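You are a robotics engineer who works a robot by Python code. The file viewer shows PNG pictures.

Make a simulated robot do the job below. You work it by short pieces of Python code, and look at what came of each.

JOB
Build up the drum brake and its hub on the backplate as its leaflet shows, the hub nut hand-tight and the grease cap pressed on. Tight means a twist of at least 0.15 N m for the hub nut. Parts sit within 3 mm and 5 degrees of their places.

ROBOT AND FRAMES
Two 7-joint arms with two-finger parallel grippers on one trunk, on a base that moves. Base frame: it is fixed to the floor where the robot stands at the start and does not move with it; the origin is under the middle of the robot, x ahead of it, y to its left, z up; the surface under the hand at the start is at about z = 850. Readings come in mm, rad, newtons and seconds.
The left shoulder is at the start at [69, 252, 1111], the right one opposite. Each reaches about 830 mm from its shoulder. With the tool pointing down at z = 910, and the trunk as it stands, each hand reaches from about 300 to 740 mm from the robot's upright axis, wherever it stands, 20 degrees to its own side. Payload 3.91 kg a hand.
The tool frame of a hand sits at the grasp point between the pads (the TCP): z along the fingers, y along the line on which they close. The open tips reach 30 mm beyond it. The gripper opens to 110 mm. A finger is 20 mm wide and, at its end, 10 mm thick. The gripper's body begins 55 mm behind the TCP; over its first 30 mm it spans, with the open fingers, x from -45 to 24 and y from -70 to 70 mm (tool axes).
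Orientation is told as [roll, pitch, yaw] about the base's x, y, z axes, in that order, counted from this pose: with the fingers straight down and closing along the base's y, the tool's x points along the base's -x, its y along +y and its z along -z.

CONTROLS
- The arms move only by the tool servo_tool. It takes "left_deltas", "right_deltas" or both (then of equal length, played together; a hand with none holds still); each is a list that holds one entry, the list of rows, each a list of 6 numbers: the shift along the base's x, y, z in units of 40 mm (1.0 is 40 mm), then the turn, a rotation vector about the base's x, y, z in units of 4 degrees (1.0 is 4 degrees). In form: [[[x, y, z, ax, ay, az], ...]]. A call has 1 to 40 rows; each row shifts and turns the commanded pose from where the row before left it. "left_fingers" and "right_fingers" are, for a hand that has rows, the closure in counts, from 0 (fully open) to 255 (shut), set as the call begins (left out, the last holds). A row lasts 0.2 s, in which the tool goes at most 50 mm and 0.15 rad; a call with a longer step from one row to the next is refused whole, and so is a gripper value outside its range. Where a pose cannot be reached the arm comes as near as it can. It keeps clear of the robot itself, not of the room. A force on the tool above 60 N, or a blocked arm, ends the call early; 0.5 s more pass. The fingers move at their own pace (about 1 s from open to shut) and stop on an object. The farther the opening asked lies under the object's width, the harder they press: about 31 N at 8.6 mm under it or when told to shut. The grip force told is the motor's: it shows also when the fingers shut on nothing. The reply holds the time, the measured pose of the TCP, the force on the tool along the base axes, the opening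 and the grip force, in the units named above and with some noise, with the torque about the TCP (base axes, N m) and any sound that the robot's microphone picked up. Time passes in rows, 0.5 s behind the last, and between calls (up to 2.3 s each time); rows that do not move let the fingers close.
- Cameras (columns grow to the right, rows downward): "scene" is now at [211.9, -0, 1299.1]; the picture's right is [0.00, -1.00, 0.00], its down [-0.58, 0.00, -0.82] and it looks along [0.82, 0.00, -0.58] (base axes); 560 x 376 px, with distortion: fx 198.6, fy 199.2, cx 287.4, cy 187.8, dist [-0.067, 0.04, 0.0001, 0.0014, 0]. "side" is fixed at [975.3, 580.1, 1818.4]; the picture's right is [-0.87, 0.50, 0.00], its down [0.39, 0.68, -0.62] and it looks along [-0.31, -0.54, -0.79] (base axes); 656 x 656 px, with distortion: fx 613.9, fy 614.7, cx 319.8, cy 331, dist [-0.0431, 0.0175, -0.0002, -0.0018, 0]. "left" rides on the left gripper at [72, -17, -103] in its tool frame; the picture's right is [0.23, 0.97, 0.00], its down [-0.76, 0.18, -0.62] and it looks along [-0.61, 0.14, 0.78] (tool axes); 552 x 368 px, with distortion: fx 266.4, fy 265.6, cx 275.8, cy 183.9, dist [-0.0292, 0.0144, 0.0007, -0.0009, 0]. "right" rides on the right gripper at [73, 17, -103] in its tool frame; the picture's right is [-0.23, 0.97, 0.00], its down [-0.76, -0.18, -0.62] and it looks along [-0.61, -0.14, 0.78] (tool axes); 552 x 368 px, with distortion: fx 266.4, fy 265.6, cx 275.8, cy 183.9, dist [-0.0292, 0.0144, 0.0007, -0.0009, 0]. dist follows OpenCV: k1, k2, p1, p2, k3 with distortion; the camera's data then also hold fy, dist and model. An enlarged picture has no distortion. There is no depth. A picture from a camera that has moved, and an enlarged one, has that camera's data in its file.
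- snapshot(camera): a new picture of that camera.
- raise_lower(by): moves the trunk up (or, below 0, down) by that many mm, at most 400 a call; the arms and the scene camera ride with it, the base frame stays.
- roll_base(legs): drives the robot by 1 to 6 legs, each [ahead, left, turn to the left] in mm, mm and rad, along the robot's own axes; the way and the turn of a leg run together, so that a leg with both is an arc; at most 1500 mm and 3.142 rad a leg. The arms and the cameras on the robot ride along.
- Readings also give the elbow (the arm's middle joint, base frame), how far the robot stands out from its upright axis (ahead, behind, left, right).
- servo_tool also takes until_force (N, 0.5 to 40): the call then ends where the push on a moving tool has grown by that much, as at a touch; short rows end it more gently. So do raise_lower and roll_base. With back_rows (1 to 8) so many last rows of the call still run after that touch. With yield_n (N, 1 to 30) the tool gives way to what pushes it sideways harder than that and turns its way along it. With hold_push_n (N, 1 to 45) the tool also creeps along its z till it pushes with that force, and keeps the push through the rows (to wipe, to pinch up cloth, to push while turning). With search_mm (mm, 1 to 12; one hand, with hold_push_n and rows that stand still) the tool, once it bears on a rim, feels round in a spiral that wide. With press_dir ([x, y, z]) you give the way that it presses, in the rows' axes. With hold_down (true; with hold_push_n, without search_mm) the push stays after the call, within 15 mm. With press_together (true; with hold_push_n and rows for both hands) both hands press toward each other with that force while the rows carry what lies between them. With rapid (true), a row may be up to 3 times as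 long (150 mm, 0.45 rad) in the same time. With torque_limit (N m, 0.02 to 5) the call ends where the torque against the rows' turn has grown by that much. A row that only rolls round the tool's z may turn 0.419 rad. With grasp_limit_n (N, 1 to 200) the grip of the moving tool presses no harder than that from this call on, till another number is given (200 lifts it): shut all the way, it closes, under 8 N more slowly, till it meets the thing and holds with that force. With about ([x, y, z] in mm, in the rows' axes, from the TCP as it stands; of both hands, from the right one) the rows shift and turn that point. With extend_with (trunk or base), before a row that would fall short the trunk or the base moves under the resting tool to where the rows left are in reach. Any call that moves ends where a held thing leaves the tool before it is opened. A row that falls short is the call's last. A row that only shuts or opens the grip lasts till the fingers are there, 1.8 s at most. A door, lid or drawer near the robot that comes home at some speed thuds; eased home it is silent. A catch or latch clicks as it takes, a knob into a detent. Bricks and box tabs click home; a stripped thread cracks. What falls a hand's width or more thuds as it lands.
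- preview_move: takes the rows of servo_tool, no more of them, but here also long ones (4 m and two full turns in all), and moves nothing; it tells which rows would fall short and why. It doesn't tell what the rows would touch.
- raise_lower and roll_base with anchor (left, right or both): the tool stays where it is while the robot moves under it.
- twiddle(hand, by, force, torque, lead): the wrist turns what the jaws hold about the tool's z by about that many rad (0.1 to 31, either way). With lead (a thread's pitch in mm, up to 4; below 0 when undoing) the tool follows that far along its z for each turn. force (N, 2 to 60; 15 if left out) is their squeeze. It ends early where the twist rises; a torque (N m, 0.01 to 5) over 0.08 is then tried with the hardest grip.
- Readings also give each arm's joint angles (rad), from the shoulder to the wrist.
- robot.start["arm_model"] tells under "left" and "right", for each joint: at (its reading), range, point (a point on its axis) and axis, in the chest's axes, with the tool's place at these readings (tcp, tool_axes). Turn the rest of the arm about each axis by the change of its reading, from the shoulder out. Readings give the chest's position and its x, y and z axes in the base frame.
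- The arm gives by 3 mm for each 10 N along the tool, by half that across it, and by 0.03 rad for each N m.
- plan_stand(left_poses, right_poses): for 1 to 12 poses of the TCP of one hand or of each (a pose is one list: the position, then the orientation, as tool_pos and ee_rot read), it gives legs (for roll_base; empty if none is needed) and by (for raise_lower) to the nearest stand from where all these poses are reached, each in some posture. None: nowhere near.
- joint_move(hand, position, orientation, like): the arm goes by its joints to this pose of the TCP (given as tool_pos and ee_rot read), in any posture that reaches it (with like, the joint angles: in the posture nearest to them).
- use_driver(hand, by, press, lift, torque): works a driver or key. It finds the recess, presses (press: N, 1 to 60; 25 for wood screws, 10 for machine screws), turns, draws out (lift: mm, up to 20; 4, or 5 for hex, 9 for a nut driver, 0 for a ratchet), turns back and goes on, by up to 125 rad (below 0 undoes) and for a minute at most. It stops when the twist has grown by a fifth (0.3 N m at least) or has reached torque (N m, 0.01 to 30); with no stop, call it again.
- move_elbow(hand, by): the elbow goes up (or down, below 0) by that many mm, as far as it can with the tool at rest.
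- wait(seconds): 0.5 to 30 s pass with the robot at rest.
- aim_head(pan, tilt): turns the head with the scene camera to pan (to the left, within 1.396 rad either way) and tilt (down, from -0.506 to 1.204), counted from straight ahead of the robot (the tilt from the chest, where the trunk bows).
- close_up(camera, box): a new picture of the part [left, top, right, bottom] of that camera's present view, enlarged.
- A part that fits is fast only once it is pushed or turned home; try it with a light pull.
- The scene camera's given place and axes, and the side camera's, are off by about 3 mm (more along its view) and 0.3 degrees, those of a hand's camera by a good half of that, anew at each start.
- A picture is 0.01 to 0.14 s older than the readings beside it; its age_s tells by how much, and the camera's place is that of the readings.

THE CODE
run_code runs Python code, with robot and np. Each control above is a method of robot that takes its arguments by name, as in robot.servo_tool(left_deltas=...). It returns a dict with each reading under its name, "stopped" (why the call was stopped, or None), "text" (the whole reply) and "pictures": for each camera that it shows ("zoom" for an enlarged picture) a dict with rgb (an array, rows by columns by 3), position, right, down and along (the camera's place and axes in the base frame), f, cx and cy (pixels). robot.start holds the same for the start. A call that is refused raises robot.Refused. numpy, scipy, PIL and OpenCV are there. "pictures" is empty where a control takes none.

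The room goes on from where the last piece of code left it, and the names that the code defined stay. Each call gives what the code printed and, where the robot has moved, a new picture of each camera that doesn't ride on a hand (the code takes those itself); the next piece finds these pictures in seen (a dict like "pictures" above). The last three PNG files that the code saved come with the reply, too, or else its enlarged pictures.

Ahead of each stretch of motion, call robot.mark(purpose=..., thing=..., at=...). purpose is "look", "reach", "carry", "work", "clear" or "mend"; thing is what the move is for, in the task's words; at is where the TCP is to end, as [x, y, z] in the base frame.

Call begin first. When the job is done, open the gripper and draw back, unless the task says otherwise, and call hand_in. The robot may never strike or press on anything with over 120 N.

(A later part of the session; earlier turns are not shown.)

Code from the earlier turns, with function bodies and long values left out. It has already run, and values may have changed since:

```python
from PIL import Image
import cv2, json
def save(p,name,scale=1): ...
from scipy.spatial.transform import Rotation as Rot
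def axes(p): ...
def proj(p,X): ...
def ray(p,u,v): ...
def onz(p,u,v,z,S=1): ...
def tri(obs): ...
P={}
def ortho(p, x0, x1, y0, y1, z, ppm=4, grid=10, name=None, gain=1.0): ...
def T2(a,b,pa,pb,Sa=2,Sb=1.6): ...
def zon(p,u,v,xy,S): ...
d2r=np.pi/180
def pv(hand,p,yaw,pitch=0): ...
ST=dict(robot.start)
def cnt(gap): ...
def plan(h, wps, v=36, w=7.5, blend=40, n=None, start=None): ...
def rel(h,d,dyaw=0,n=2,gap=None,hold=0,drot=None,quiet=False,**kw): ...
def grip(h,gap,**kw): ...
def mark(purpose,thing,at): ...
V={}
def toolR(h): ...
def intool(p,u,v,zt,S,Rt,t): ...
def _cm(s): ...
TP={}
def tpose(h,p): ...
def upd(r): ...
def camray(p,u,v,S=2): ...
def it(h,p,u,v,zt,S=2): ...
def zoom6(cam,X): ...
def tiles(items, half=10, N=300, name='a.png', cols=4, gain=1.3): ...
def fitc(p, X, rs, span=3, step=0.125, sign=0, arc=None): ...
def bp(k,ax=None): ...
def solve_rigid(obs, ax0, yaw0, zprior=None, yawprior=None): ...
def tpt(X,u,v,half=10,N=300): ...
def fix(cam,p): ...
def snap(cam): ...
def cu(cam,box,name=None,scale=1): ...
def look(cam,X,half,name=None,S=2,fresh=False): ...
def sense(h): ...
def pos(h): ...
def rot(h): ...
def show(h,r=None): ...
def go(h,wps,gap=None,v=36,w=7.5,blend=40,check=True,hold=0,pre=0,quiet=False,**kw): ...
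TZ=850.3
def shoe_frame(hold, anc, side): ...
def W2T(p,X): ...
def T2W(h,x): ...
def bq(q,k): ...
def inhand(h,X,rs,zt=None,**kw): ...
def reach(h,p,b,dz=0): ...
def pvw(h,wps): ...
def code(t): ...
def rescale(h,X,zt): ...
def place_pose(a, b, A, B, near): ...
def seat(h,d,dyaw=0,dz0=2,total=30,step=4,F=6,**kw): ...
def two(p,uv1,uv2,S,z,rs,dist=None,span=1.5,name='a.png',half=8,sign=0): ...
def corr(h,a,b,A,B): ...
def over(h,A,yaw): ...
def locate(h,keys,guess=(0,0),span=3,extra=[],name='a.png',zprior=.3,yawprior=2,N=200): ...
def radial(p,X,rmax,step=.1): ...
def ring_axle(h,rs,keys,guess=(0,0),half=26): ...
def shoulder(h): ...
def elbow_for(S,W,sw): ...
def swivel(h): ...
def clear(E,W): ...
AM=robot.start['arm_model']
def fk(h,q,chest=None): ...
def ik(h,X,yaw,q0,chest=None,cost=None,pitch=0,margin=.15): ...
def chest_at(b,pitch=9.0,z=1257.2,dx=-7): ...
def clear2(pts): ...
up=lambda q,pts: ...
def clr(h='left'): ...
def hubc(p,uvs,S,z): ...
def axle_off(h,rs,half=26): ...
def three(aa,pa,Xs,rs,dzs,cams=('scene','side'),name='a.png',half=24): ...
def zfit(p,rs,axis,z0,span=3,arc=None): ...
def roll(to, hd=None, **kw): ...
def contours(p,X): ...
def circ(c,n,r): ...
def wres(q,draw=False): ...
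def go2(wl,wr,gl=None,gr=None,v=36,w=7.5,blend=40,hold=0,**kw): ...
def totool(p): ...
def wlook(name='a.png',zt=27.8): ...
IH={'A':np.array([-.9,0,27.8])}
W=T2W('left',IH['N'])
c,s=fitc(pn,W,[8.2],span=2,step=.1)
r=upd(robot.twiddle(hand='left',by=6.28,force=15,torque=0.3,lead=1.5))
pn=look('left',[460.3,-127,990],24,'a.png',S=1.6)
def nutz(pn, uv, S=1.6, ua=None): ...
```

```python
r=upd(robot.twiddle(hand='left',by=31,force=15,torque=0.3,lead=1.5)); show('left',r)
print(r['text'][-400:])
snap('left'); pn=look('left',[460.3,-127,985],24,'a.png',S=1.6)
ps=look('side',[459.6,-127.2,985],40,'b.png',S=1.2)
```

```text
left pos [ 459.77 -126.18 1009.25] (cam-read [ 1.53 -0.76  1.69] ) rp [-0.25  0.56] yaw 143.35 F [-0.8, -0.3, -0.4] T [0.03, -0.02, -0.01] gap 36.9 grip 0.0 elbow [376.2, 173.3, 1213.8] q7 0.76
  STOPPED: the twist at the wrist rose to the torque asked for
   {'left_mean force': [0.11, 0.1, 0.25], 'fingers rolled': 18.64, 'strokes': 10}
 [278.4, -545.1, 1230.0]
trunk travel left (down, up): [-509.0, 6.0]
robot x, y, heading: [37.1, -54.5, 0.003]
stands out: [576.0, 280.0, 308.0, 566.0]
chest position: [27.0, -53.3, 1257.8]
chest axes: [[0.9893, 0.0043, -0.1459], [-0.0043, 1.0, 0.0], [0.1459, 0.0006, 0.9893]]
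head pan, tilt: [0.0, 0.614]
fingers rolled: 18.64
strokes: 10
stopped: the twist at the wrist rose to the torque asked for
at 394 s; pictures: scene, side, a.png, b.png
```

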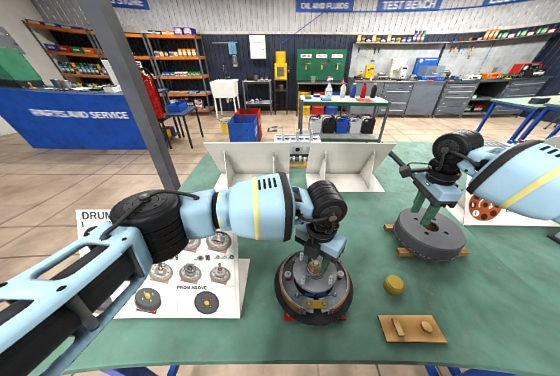

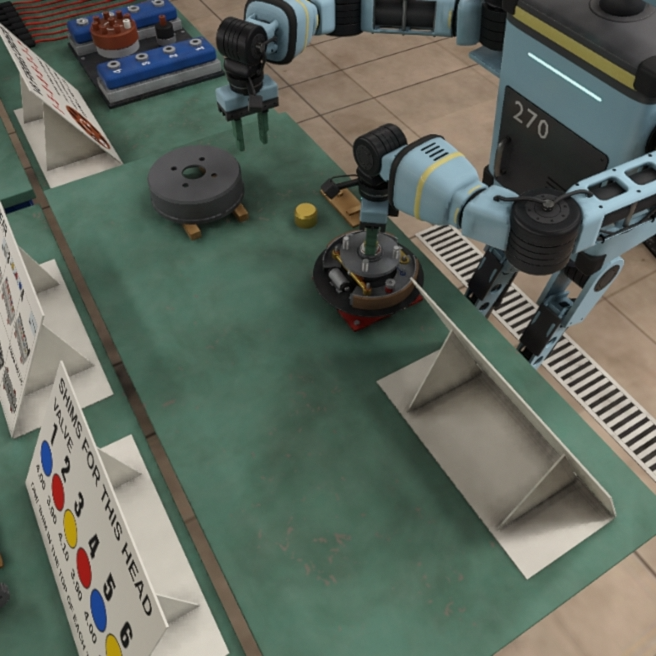

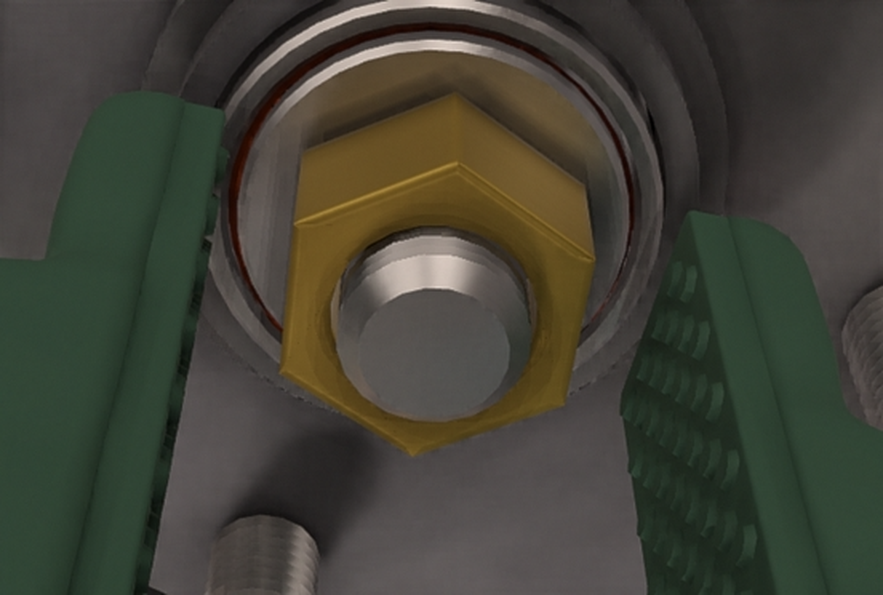

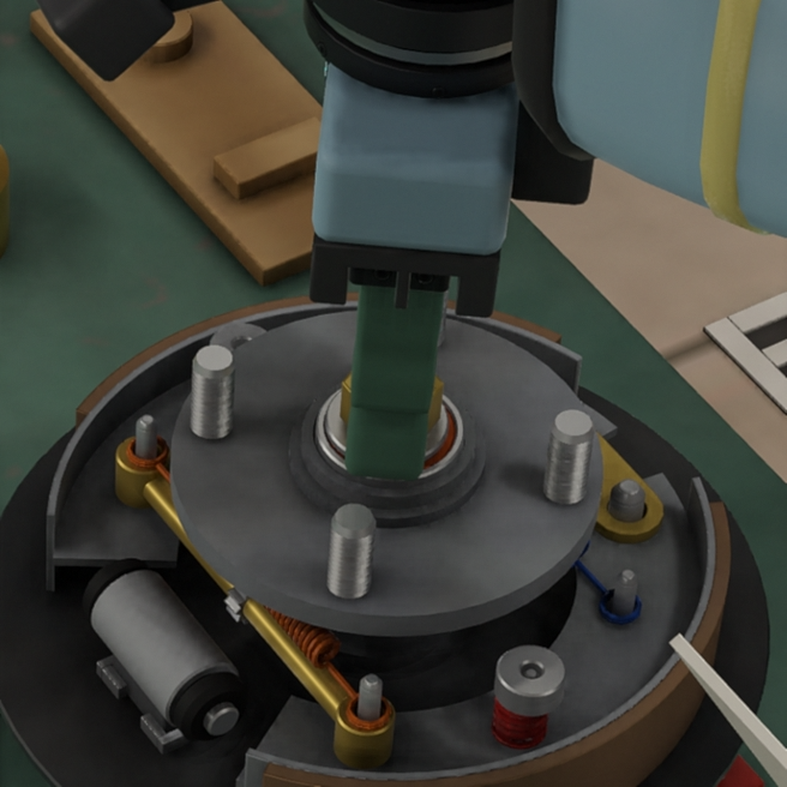

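```python
Xa,best=nutz(pn,[(295,224),(458,163),(595,259),(564,403),(413,456),(281,373)]); print(Xa,best)
Bc=[(301,152),(456,93),(585,184)]
for z in [973,974,975,976,977]:
    print(z,[np.linalg.norm(onz(pn,u,v,z,1.6)[:2]-Xa[:2]).round(2) for u,v in Bc])
pw=look('left',[Xa[0],Xa[1],975],30,'a.png',S=2)
# radial profile of edges toward the camera side
cam=pw['position']; az=np.degrees(np.arctan2(cam[1]-Xa[1],cam[0]-Xa[0])); print(az)
for z in [971,972,973,974,975,976]:
    for rr in [16.3,17]:
        c,s=fitc(pw,[Xa[0],Xa[1],z],[rr],span=2,step=.1,arc=np.arange(az-100,az+101,5)); print(z,rr,(c-Xa)[:2],round(s,3),end=' | ')
    print()
```

```text
[ 460.9 -126.6  994.3] (np.float64(0.019228925236768214), np.float64(988.8000000000015), np.float64(13.700463625764366), np.float64(28.81432498994227))
973 [np.float64(13.25), np.float64(12.3), np.float64(13.51)]
974 [np.float64(13.44), np.float64(12.74), np.float64(13.58)]
975 [np.float64(13.64), np.float64(13.18), np.float64(13.66)]
976 [np.float64(13.86), np.float64(13.62), np.float64(13.77)]
977 [np.float64(14.09), np.float64(14.06), np.float64(13.89)]
-23.603314015727467
971 16.3 [ 0.5 -0.3] 0.902 | 971 17 [-0.1  0.2] 1.127 | 
972 16.3 [ 0.8 -0.5] 0.919 | 972 17 [0.3 0.1] 1.169 | 
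973 16.3 [ 1.2 -0.6] 0.943 | 973 17 [ 0.6 -0.1] 1.219 | 
974 16.3 [ 1.6 -0.7] 0.969 | 974 17 [ 1.  -0.2] 1.239 | 
975 16.3 [ 2.  -0.8] 1.006 | 975 17 [ 0.7 -0.1] 1.222 | 
976 16.3 [ 1.9 -0.2] 0.933 | 976 17 [ 1.7 -0.8] 1.176 |
at 394 s; pictures: a.png
```

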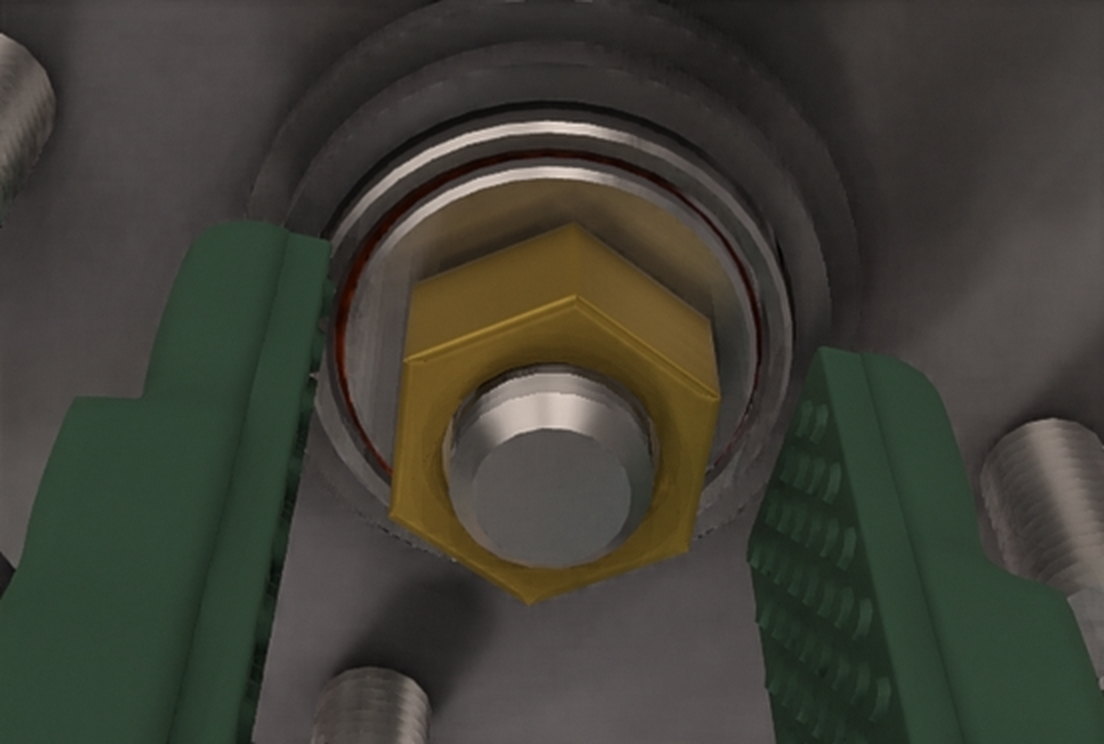

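```python
snap('right'); pr=look('right',[654,-600,920],140,'a.png',S=2); V['dr1']=pr
ps=look('side',[654,-600,915],150,'b.png',S=1.5); V['ds1']=ps
pc=look('scene',[654,-600,915],150,'c.png',S=1.8); V['dc1']=pc
```

```text
at 394 s; pictures: a.png, b.png, c.png
```

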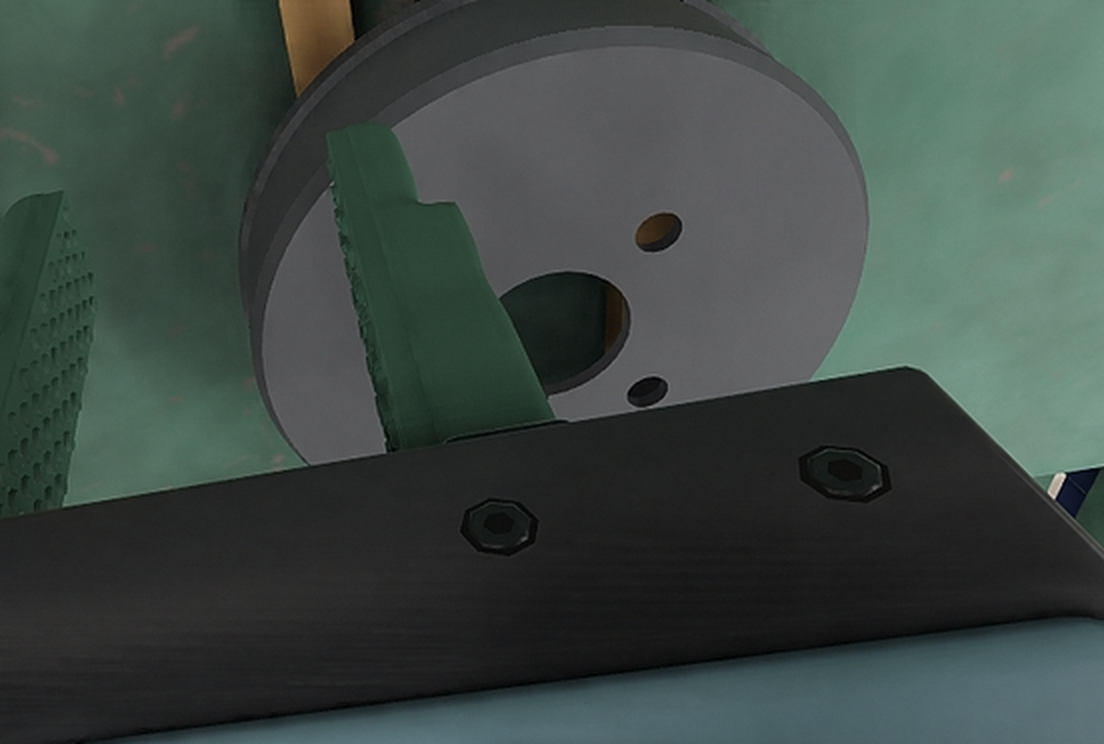

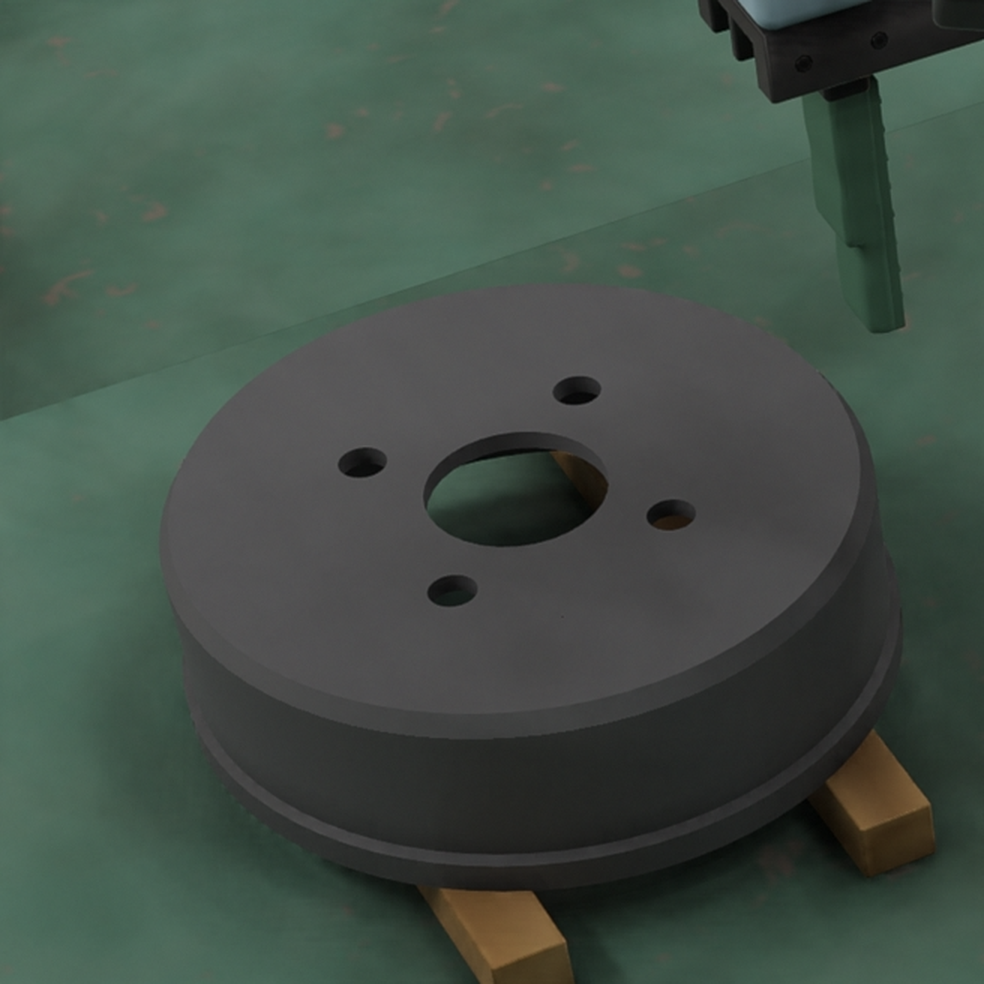

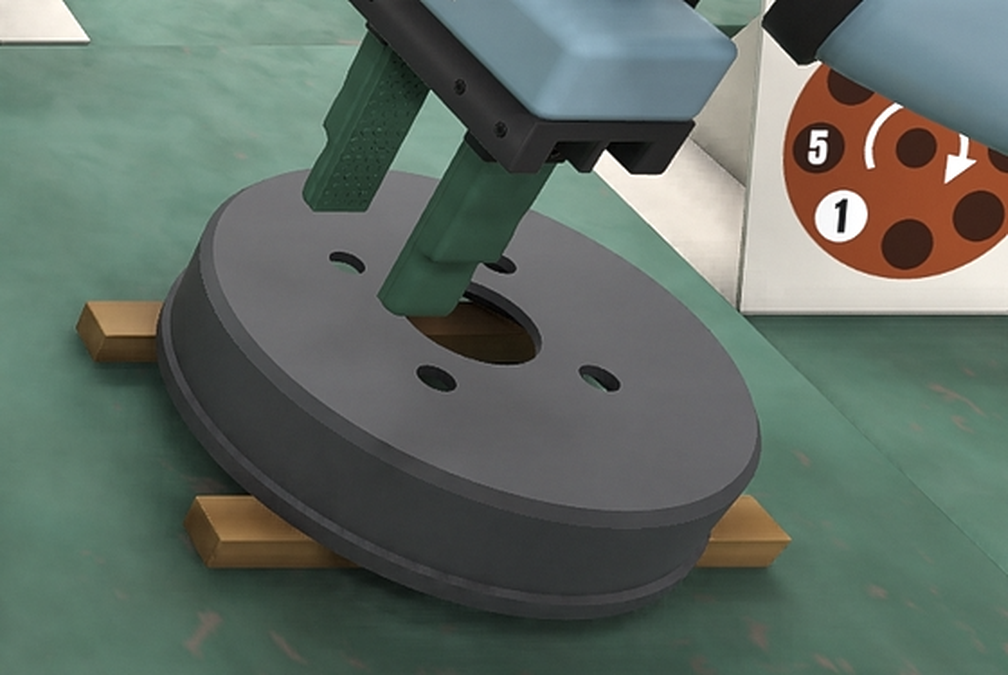

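```python
ps,pr,pc=V['ds1'],V['dr1'],V['dc1']
hs=[(452,591),(671,514),(576,390),(362,462)]
print('tri',tri([(ps,452,591,1.5),(pr,659,231,2)]),tri([(ps,362,462,1.5),(pr,647,391,2)]),tri([(ps,452,591,1.5),(pc,346,262,1.8)]),tri([(pr,659,231,2),(pc,346,262,1.8)]))
for z in [925,930,935,940]:
    T=np.array([onz(ps,u,v,z,1.5) for u,v in hs]); c=T.mean(0)
    R_=np.array([onz(pr,u,v,z,2) for u,v in [(659,231),(647,391)]])
    print(z,c,np.linalg.norm(T-c,axis=1),np.degrees(np.arctan2(*(T-c)[:,[1,0]].T)),R_[:,:2].ravel(),np.linalg.norm(R_[0]-R_[1]))
```

```text
tri (array([ 688.  , -538.51,  932.56]), array([1.54, 1.54])) (array([ 688.57, -609.52,  932.14]), array([1.88, 1.88])) (array([ 688.25, -539.13,  931.5 ]), array([1.8, 1.8])) (array([ 687.86, -538.18,  930.26]), array([0.25, 0.25]))
925 [ 650.43 -586.72  925.  ] [50.91 50.47 50.66 50.46] [  45.76  135.74 -134.23  -44.55] [ 690.01 -542.03  690.37 -613.84] 71.81387309183225
930 [ 652.28 -580.18  930.  ] [50.63 50.19 50.37 50.18] [  45.76  135.74 -134.23  -44.55] [ 687.92 -538.65  688.28 -609.11] 70.46756216327147
935 [ 654.12 -573.63  935.  ] [50.34 49.9  50.09 49.9 ] [  45.76  135.74 -134.23  -44.55] [ 685.84 -535.26  686.18 -604.38] 69.12125123471067
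940 [ 655.97 -567.09  940.  ] [50.05 49.62 49.8  49.62] [  45.76  135.74 -134.23  -44.55] [ 683.75 -531.88  684.09 -599.65] 67.77494030614999
at 394 s; pictures: none, as the robot has not moved
```

```python
DRM=np.array([652.6,-573.9,930.])
c,s=fitc(pr,DRM,[27.5],span=4,step=.2,arc=range(-90,91,5)); print('hole',c,s)
for lab,uvs in [('top edge',[(632,46),(857,200),(262,310),(800,385),(760,75)]),('hole',[(565,272),(630,318),(590,376)]),('stud hole',[(636,235),(682,228),(660,212),(658,252)])]:
    T=np.array([onz(pr,u,v,930,2) for u,v in uvs]); print(lab,np.linalg.norm((T-DRM)[:,:2],axis=1), np.linalg.norm(T[0]-T[1]))
# side picture, near generatrix
Cs=np.array([652.28,-580.18,930.]); d=(ps['position']-Cs)[:2]; d/=np.linalg.norm(d)
print('side top edge',np.linalg.norm((onz(ps,478,713,930,1.5)-Cs)[:2]),np.linalg.norm((onz(ps,555,284,930,1.5)-Cs)[:2]),'hole',np.linalg.norm(onz(ps,424,497,930,1.5)-onz(ps,608,481,930,1.5))/2,'stud',np.linalg.norm(onz(ps,427,592,930,1.5)-onz(ps,477,590,930,1.5))/2)
for rr,v in [(108,738),(109,738),(108,855),(109,855),(111,865),(112,865),(111,890),(112,890)]:
    print(rr,v,zon(ps,485,v,Cs[:2]+d*rr,1.5))
im=ps['rgb'].copy(); im=cv2.resize(im,None,fx=1.5,fy=1.5,interpolation=cv2.INTER_CUBIC)
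for rr,z in [(104,930),(108,926),(108,881),(111,879),(111,870)]:
    for a in np.arange(0,360,5)*d2r:
        uv=(np.array(proj(ps,Cs+[rr*np.cos(a),rr*np.sin(a),z-930]))+.5)*1.5-.5
        cv2.circle(im,(int(uv[0]),int(uv[1])),1,(255,0,255),-1)
Image.fromarray(im).save('a.png')
p=snap('scene'); Image.fromarray(p['rgb']).resize((1400,940),Image.LANCZOS).save('b.png')
pb=look('right',[465,-383,875],45,'c.png',S=1.5); V['cap1']=pb
```

```text
hole [ 653.  -574.7  930. ] 1.2578783099715773
top edge [102.9  101.89 104.49 102.14 102.5 ] 99.76955542618354
hole [26.66 27.77 26.99] 33.656275135977964
stud hole [45.19 54.94 55.15 44.64] 14.627543039651483
side top edge 104.53429745852074 103.87488815074228 hole 27.728786012204335 stud 7.385559801343648
108 738 [ 703.26 -481.88  925.88]
109 738 [ 703.51 -480.91  926.69]
108 855 [ 710.23 -483.49  883.18]
109 855 [ 710.47 -482.52  884.03]
111 865 [ 711.57 -480.72  882.  ]
112 865 [ 711.82 -479.75  882.86]
111 890 [ 713.11 -481.06  872.61]
112 890 [ 713.35 -480.09  873.48]
at 394 s; pictures: a.png, b.png, c.png
```

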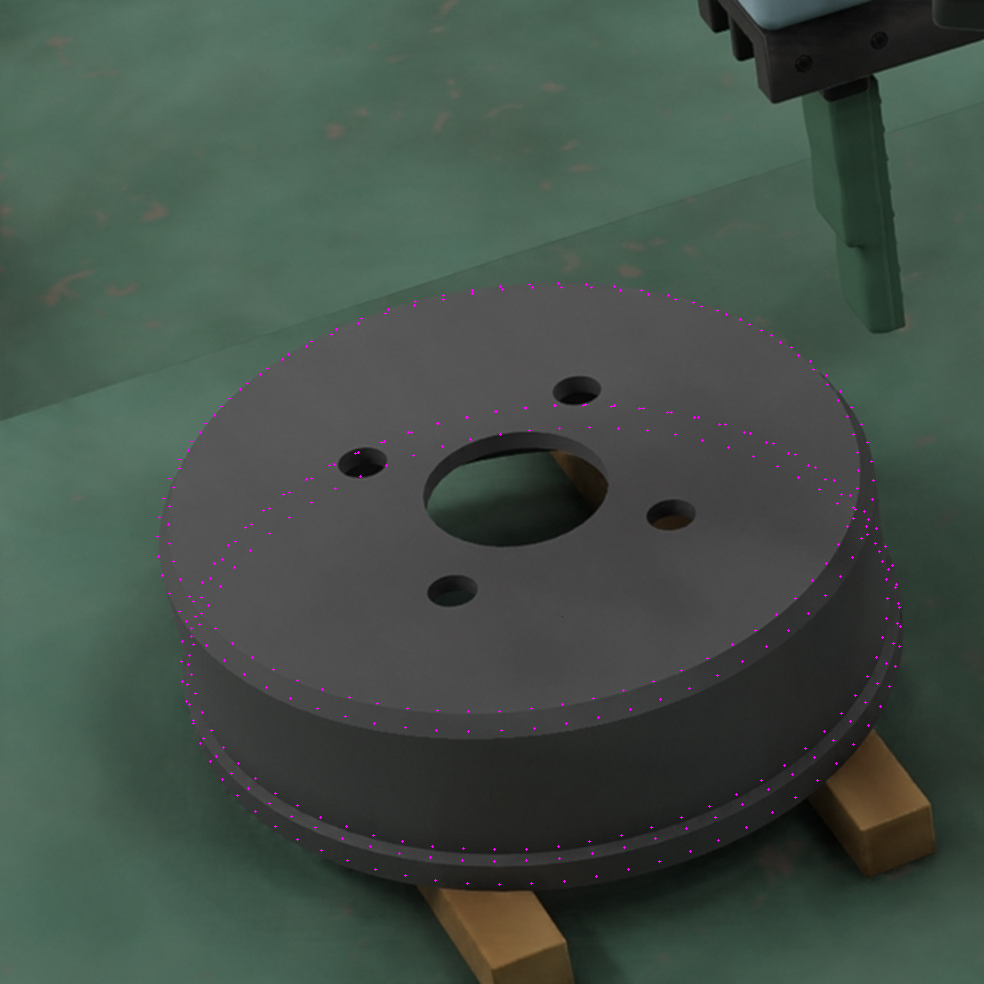

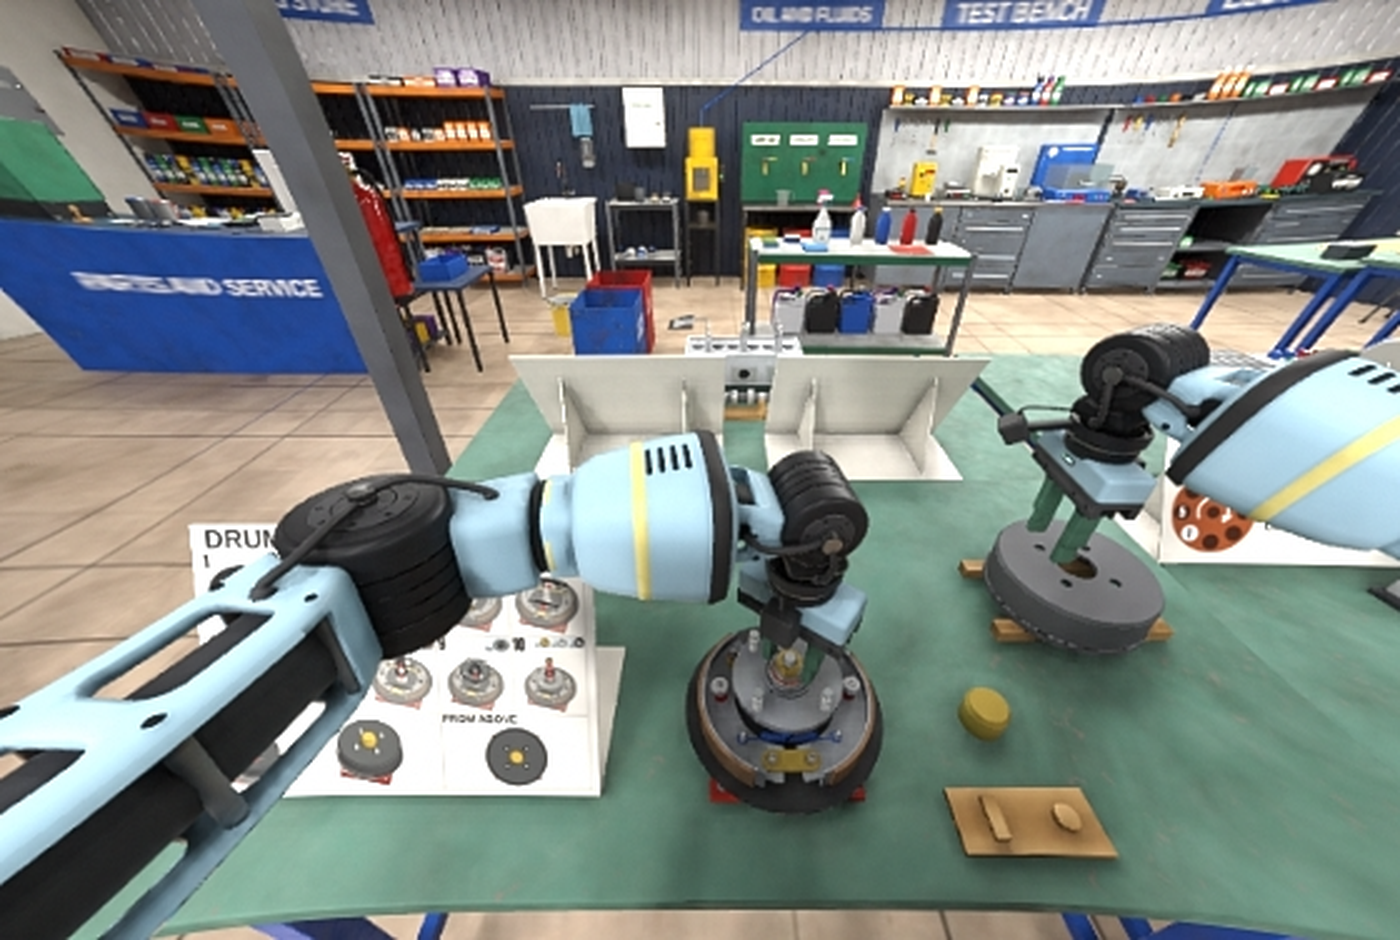

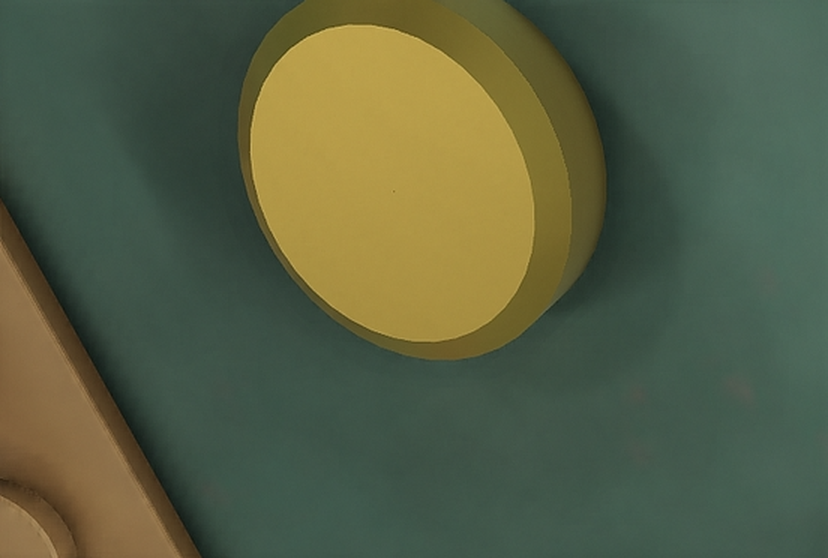

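```python
p=snap('scene'); print(p['position'])
pz=cu('scene',[400,330,560,376],'a.png',2.2)
print('seam',onz(ps,0,420,TZ,1.5),onz(ps,984,105,TZ,1.5))
for lab,uv in [('rail',(1070,915)),('rail',(1095,915)),('rail',(1090,938)),('leg',(1180,912)),('leg',(1200,938)),('leg',(1300,925)),('leg',(1395,930)),('Lrail',(432,915)),('Lrail',(422,938)),('Lleg',(260,930)),('Lleg',(390,915)),('Lleg',(350,938))]:
    print(lab,[onz(p,uv[0],uv[1],z,2.5).round(0) for z in (0,200,500,800)])
p0=robot.start['pictures']['scene']; Image.fromarray(p0['rgb']).resize((1400,940),Image.LANCZOS).save('b.png')
print(robot.start['stands out']); print(list(P.keys())); print(list(V.keys()))
```

```text
[ 148.7  -52.4 1453.8]
seam [ 759.  -804.7  850.3] [ 390.79 -806.64  850.3 ]
rail [array([ 476., -841.,    0.]), array([ 431., -732.,  200.]), array([ 363., -570.,  500.]), array([ 296., -407.,  800.])]
rail [array([ 478., -896.,    0.]), array([ 433., -780.,  200.]), array([ 365., -606.,  500.]), array([ 297., -432.,  800.])]
rail [array([ 442., -860.,    0.]), array([ 402., -749.,  200.]), array([ 341., -582.,  500.]), array([ 281., -416.,  800.])]
leg [array([  494., -1085.,     0.]), array([ 447., -943.,  200.]), array([ 376., -730.,  500.]), array([ 304., -517.,  800.])]
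leg [array([  458., -1091.,     0.]), array([ 416., -948.,  200.]), array([ 352., -734.,  500.]), array([ 288., -520.,  800.])]
leg [array([  499., -1314.,     0.]), array([  451., -1141.,   200.]), array([ 378., -880.,  500.]), array([ 306., -620.,  800.])]
leg [array([  519., -1489.,     0.]), array([  468., -1291.,   200.]), array([ 391., -995.,  500.]), array([ 315., -698.,  800.])]
Lrail [array([463., 602.,   0.]), array([419., 512., 200.]), array([355., 377., 500.]), array([290., 242., 800.])]
Lrail [array([427., 604.,   0.]), array([389., 514., 200.]), array([331., 378., 500.]), array([274., 243., 800.])]
Lleg [array([455., 962.,   0.]), array([413., 822., 200.]), array([350., 613., 500.]), array([286., 404., 800.])]
Lleg [array([465., 696.,   0.]), array([421., 593., 200.]), array([356., 439., 500.]), array([291., 284., 800.])]
Lleg [array([432., 760.,   0.]), array([393., 648., 200.]), array([335., 481., 500.]), array([276., 313., 800.])]
[438.0, 300.0, 445.0, 519.0]
['sc_bp', 'r_bp', 'l_bp', 'sd_bp', 'sd0', 'sc0', 'sc_sh', 'sd_sh', 'sd_cyl', 'r_cyl', 'sc_cyl', 'sd_leg', 'sd_mix', 'sd_st', 'sd_hub']
['r1_cyl', 'r1_ax', 'r2_cyl', 'r3_cyl', 'r4_br', 's4', 's4b', 's5', 'B0', 's6', 'B1', 's7', 's8', 's9', 'A1', 'brd', 's10', 'pl0', 'st0', 'st1', 's11', 's12', 'sp0', 's13', 'sp1', 's14', 's15', 'sp2', 's16', 's17', 'rd0', 's18', 's19', 'rd1', 's20', 'cupLs', 'cupLc', 'cu0', 's21', 'cu1', 's22', 'hubside', 'b10', 's23', 'spc', 's24', 'lf1', 'lf2', 'hb0', 'hb1', 's25', 's26', 'c26', 's27', 's28', 's29', 's30', 'w0', 'w1', 'ws', 'wc', 'ns', 'w2', 'n0', 's31', 'w3', 'ws2', 'ws3', 'n1', 'dr0', 'dr1', 'ds1', 'dc1', 'cap1']
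at 394 s; pictures: a.png, b.png
```

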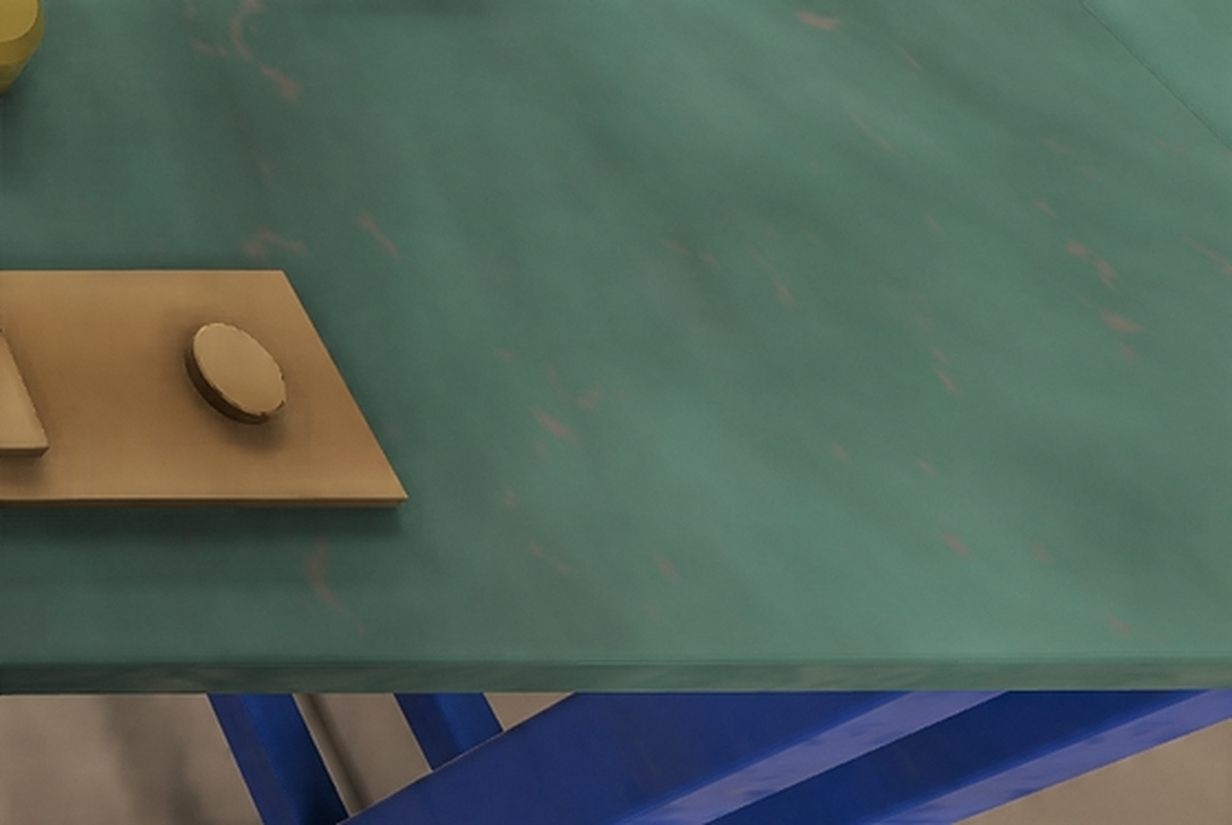

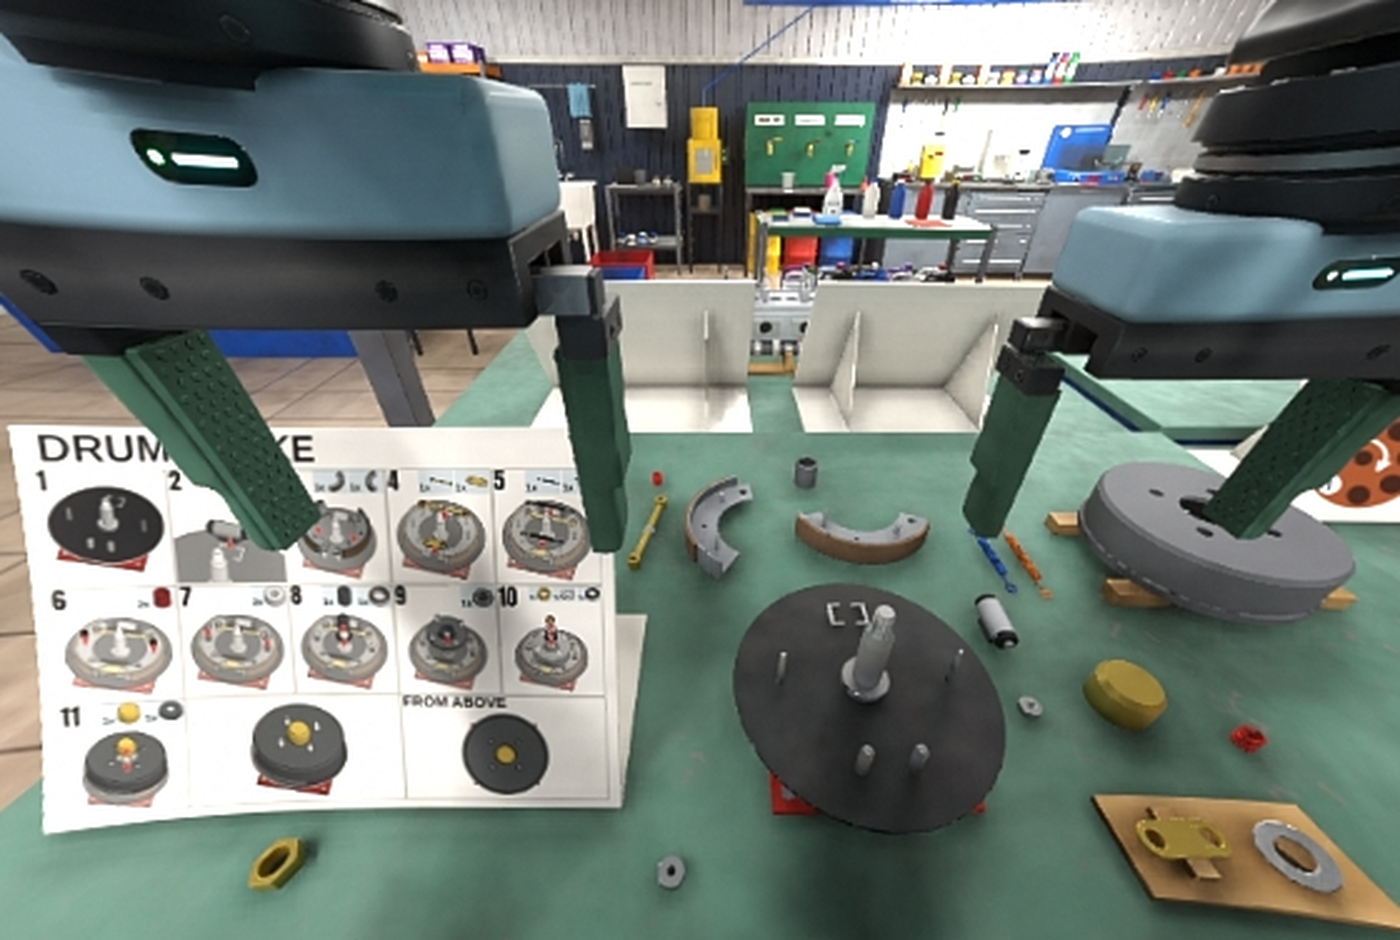

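```python
o=pz['position']
def ratio(u,v):
    X=onz(pz,u,v,0,2.2); return (X[1]-o[1])/(X[0]-o[0])
E={'1 back':[(340,822),(575,693)],'1 in':[(620,822),(910,693)],'1 out':[(700,825),(1005,692)],'2 in':[(840,825),(1180,690)],'2 out':[(920,825),(1232,718)]}
Rr={k:np.mean([ratio(*q) for q in v]) for k,v in E.items()}; print(Rr)
dx=(-805-o[1])/((Rr['1 out']+Rr['2 in'])/2); print('leg front x',o[0]+dx,{k:round(o[1]+dx*v) for k,v in Rr.items()},'back x',o[0]+dx*Rr['1 in']/Rr['1 back'])
def pose(X,yaw): return [float(X[0]),float(X[1]),float(X[2]),0.,0.,float(yaw*d2r)]
HUB=np.array([459.6,-127.2])
L=[pose([DRM[0],DRM[1]+118,z],90) for z in (918,1040)]+[pose([HUB[0],HUB[1]+118,z],90) for z in (955,1060)]
R_=[pose([DRM[0],DRM[1]-118,z],-90) for z in (918,1040)]+[pose([HUB[0],HUB[1]-118,z],-90) for z in (955,1060)]
r=robot.plan_stand(left_poses=L,right_poses=R_); print(r['text'][-500:] if r else r)
```

```text
{'1 back': np.float64(-3.0715502608369474), '1 in': np.float64(-3.7227293737596074), '1 out': np.float64(-3.9130775170168257), '2 in': np.float64(-4.239633620156841), '2 out': np.float64(-4.453508599453009)}
leg front x 333.3256999265908 {'1 back': -619, '1 in': -740, '1 out': -775, '2 in': -835, '2 out': -875} back x 372.46697690122295
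legs: None
by: None
at 394 s; pictures: scene, side
```

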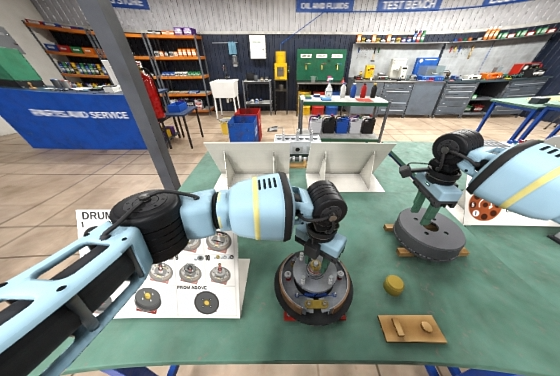

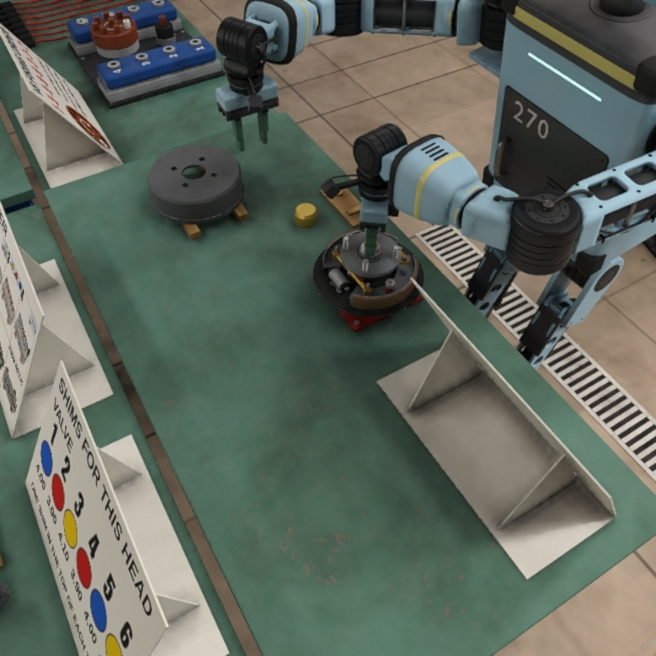

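```python
for lab,l,r_ in [('drum',L[:2],R_[:2]),('hub',L[2:],R_[2:]),('drum low',L[:1],R_[:1]),('hub low',L[2:3],R_[2:3])]:
    r=robot.plan_stand(left_poses=l,right_poses=r_); print(lab,r['text'].replace('\n',' '))
print(AM['left']['range'],AM['right']['range'])
def chest_at(x,y,hd=0):
    bx,by,bh=ST['robot x, y, heading']; Rz=Rot.from_euler('z',hd*d2r-bh).as_matrix()
    return (np.array([x,y,0])+Rz@(np.array(ST['chest position'])-[bx,by,0]),Rz@np.array(ST['chest axes']).T)
np.set_printoptions(linewidth=200)
for st in [(135,-400,0),(135,-400,-15),(120,-380,-15)]:
    ch=chest_at(*st); print('stand',st)
    for h,PP,yw in [('left',L,90),('right',R_,-90)]:
        q=np.array(ST[h+'_joint angles'])
        for X in PP:
            q,e,pts=ik(h,np.array(X[:3]),yw,q,chest=ch); print('  ',h,np.round(X[:3]),'err %.1f'%e,q,'elbow',pts[3].round(0))
```

```text
drum legs: [[150.0, -375.0, 0.0]] by: -100.0
hub legs: [] by: -100.0
drum low legs: [[150.0, -375.0, 0.0]] by: -100.0
hub low legs: [] by: 0.0
[[-1.15192, 2.96706], [-0.40143, 2.56563], [-2.56563, 2.56563], [0.03491, 2.51327], [-2.86234, 2.86234], [-2.00713, 2.00713], [-3.00197, 3.00197]] [[-1.15192, 2.96706], [-0.40143, 2.56563], [-2.56563, 2.56563], [0.03491, 2.51327], [-2.86234, 2.86234], [-2.00713, 2.00713], [-3.00197, 3.00197]]
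stand (135, -400, 0)
   left [ 653. -456.  918.] err 0.0 [ 1.48 -0.15 -1.66  0.8  -1.71  1.37 -0.6 ] elbow [ 459. -225. 1175.]
   left [ 653. -456. 1040.] err 0.0 [ 1.67 -0.09 -1.57  0.96 -1.61  1.55 -0.52] elbow [ 473. -205. 1239.]
   left [460.  -9. 955.] err 0.0 [ 1.52  1.39 -1.72  2.14 -1.79  1.3  -0.8 ] elbow [ 229.  176. 1233.]
   left [ 460.   -9. 1060.] err 0.0 [ 1.7   1.44 -1.57  2.2  -1.58  1.56 -0.81] elbow [ 216.  180. 1254.]
   right [ 653. -692.  918.] err 0.0 [ 1.3   0.73 -1.35  1.39 -1.86  1.46 -0.93] elbow [ 392. -851. 1152.]
   right [ 653. -692. 1040.] err 0.0 [ 1.48  0.78 -1.28  1.5  -1.75  1.68 -0.88] elbow [ 397. -863. 1202.]
   right [ 460. -245.  955.] err 0.0 [ 1.28 -0.21 -1.47  1.42 -2.02  1.68  0.01] elbow [ 436. -552. 1124.]
   right [ 460. -245. 1060.] err 0.0 [ 1.43 -0.24 -1.32  1.48 -1.89  1.85  0.07] elbow [ 451. -544. 1173.]
stand (135, -400, -15)
   left [ 653. -456.  918.] err 0.0 [ 1.5   0.28 -1.68  1.25 -1.72  1.35 -0.31] elbow [ 535. -180. 1181.]
   left [ 653. -456. 1040.] err 0.0 [ 1.68  0.32 -1.59  1.37 -1.6   1.53 -0.26] elbow [ 543. -168. 1243.]
   left [460.  -9. 955.] err 0.0 [ 1.47  1.82 -1.78  2.32 -1.84  1.21 -0.77] elbow [ 241.  175. 1262.]
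   left [ 460.   -9. 1060.] err 7.1 [ 1.35  1.91 -1.3   2.36 -1.53  1.43 -0.85] elbow [ 219.  174. 1293.]
   right [ 653. -692.  918.] err 0.0 [ 1.38  0.29 -1.4   0.98 -1.88  1.46 -1.15] elbow [ 363. -789. 1152.]
   right [ 653. -692. 1040.] err 0.0 [ 1.55  0.34 -1.33  1.11 -1.79  1.66 -1.09] elbow [ 367. -808. 1208.]
   right [ 460. -245.  955.] err 54.5 [ 1.32 -0.25 -1.57  1.49 -1.97  1.54 -0.1 ] elbow [ 389. -612. 1134.]
   right [ 460. -245. 1060.] err 56.5 [ 1.7  -0.25 -1.57  1.55 -1.6   1.48 -0.03] elbow [ 413. -618. 1248.]
stand (120, -380, -15)
   left [ 653. -456.  918.] err 0.0 [ 1.49  0.19 -1.66  1.1  -1.71  1.35 -0.37] elbow [ 516. -188. 1178.]
   left [ 653. -456. 1040.] err 0.0 [ 1.68  0.24 -1.58  1.23 -1.6   1.54 -0.32] elbow [ 526. -174. 1241.]
   left [460.  -9. 955.] err 0.0 [ 1.48  1.74 -1.77  2.31 -1.84  1.23 -0.7 ] elbow [ 253.  191. 1256.]
   left [ 460.   -9. 1060.] err 3.9 [ 1.46  1.82 -1.37  2.36 -1.56  1.49 -0.76] elbow [ 231.  194. 1275.]
   right [ 653. -692.  918.] err 0.0 [ 1.4   0.25 -1.39  0.83 -1.86  1.44 -1.26] elbow [ 355. -758. 1157.]
   right [ 653. -692. 1040.] err 0.0 [ 1.57  0.31 -1.34  0.99 -1.79  1.65 -1.18] elbow [ 357. -781. 1213.]
   right [ 460. -245.  955.] err 40.6 [ 1.35 -0.25 -1.57  1.45 -1.95  1.54 -0.14] elbow [ 377. -592. 1141.]
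   right [ 460. -245. 1060.] err 41.6 [ 1.7  -0.25 -1.57  1.5  -1.6   1.5  -0.08] elbow [ 398. -598. 1249.]
at 394 s; pictures: scene, side
```

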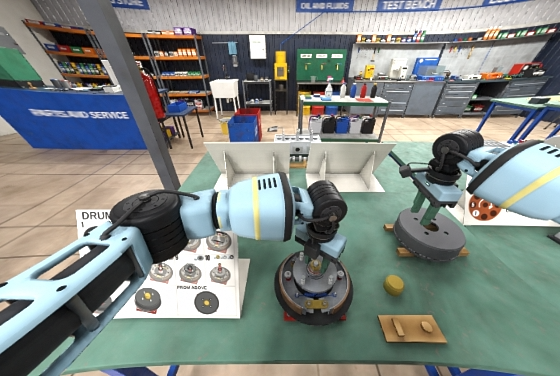

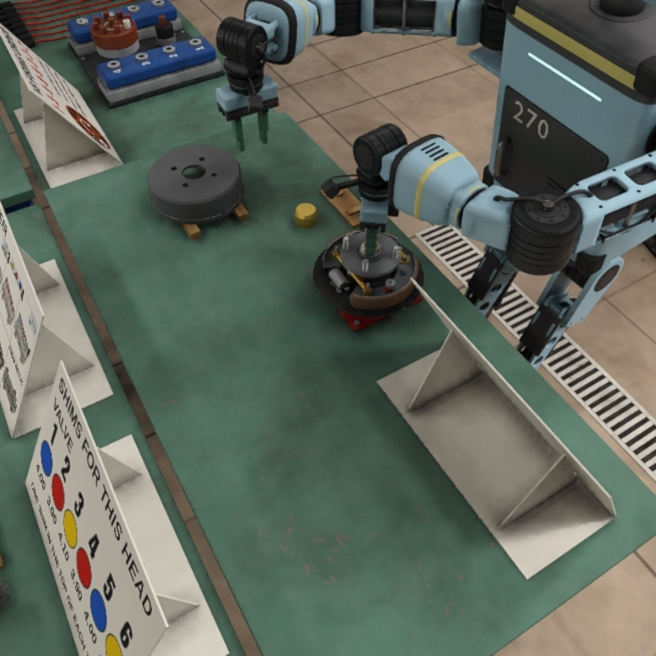

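```python
STA=np.array([140,-410.]); sh=STA-np.array(ST['robot x, y, heading'][:2]); print(sh)
c=DRM[:2]-sh; print(c)
print('L',pvw('left',[(460,-126,1060,143),(c[0],c[1]+116,1060,90),(c[0],c[1]+116,916,90),(c[0],c[1]+98,916,90),(c[0],c[1]+98,1050,90)]))
print('R',pvw('right',[(c[0],c[1]-116,1060,90),(c[0],c[1]-116,916,90),(c[0],c[1]-98,916,90),(c[0],c[1]-98,1050,90)]))
sd=snap('side'); sc=snap('scene')
print('leaflet2',onz(sd,122,163,TZ,1),onz(sd,50,187,TZ,1),onz(sc,1163,563,TZ,2.5))
pb=look('side',[459.6,-127.2,930],135,'a.png',S=1.6); V['bp_side']=pb
pb2=look('scene',[459.6,-127.2,930],135,'b.png',S=2); V['bp_sc']=pb2
```

```text
[ 102.9 -355.5]
[ 549.7 -218.4]
L every row is in reach
R right hand would fall short: row 3, 4, 5, 6 (row 3: joint 7 at its end (1 is at the shoulder); short by 34.0 mm and 1.047 rad; another posture of the arm reaches the last pose; with extend_with the robot looks for a place from which the rows are in reach)
leaflet2 [ 769.39 -811.23  850.3 ] [ 956.08 -808.2   850.3 ] [ 733.7  -803.85  850.3 ]
at 394 s; pictures: scene, side, a.png, b.png
```

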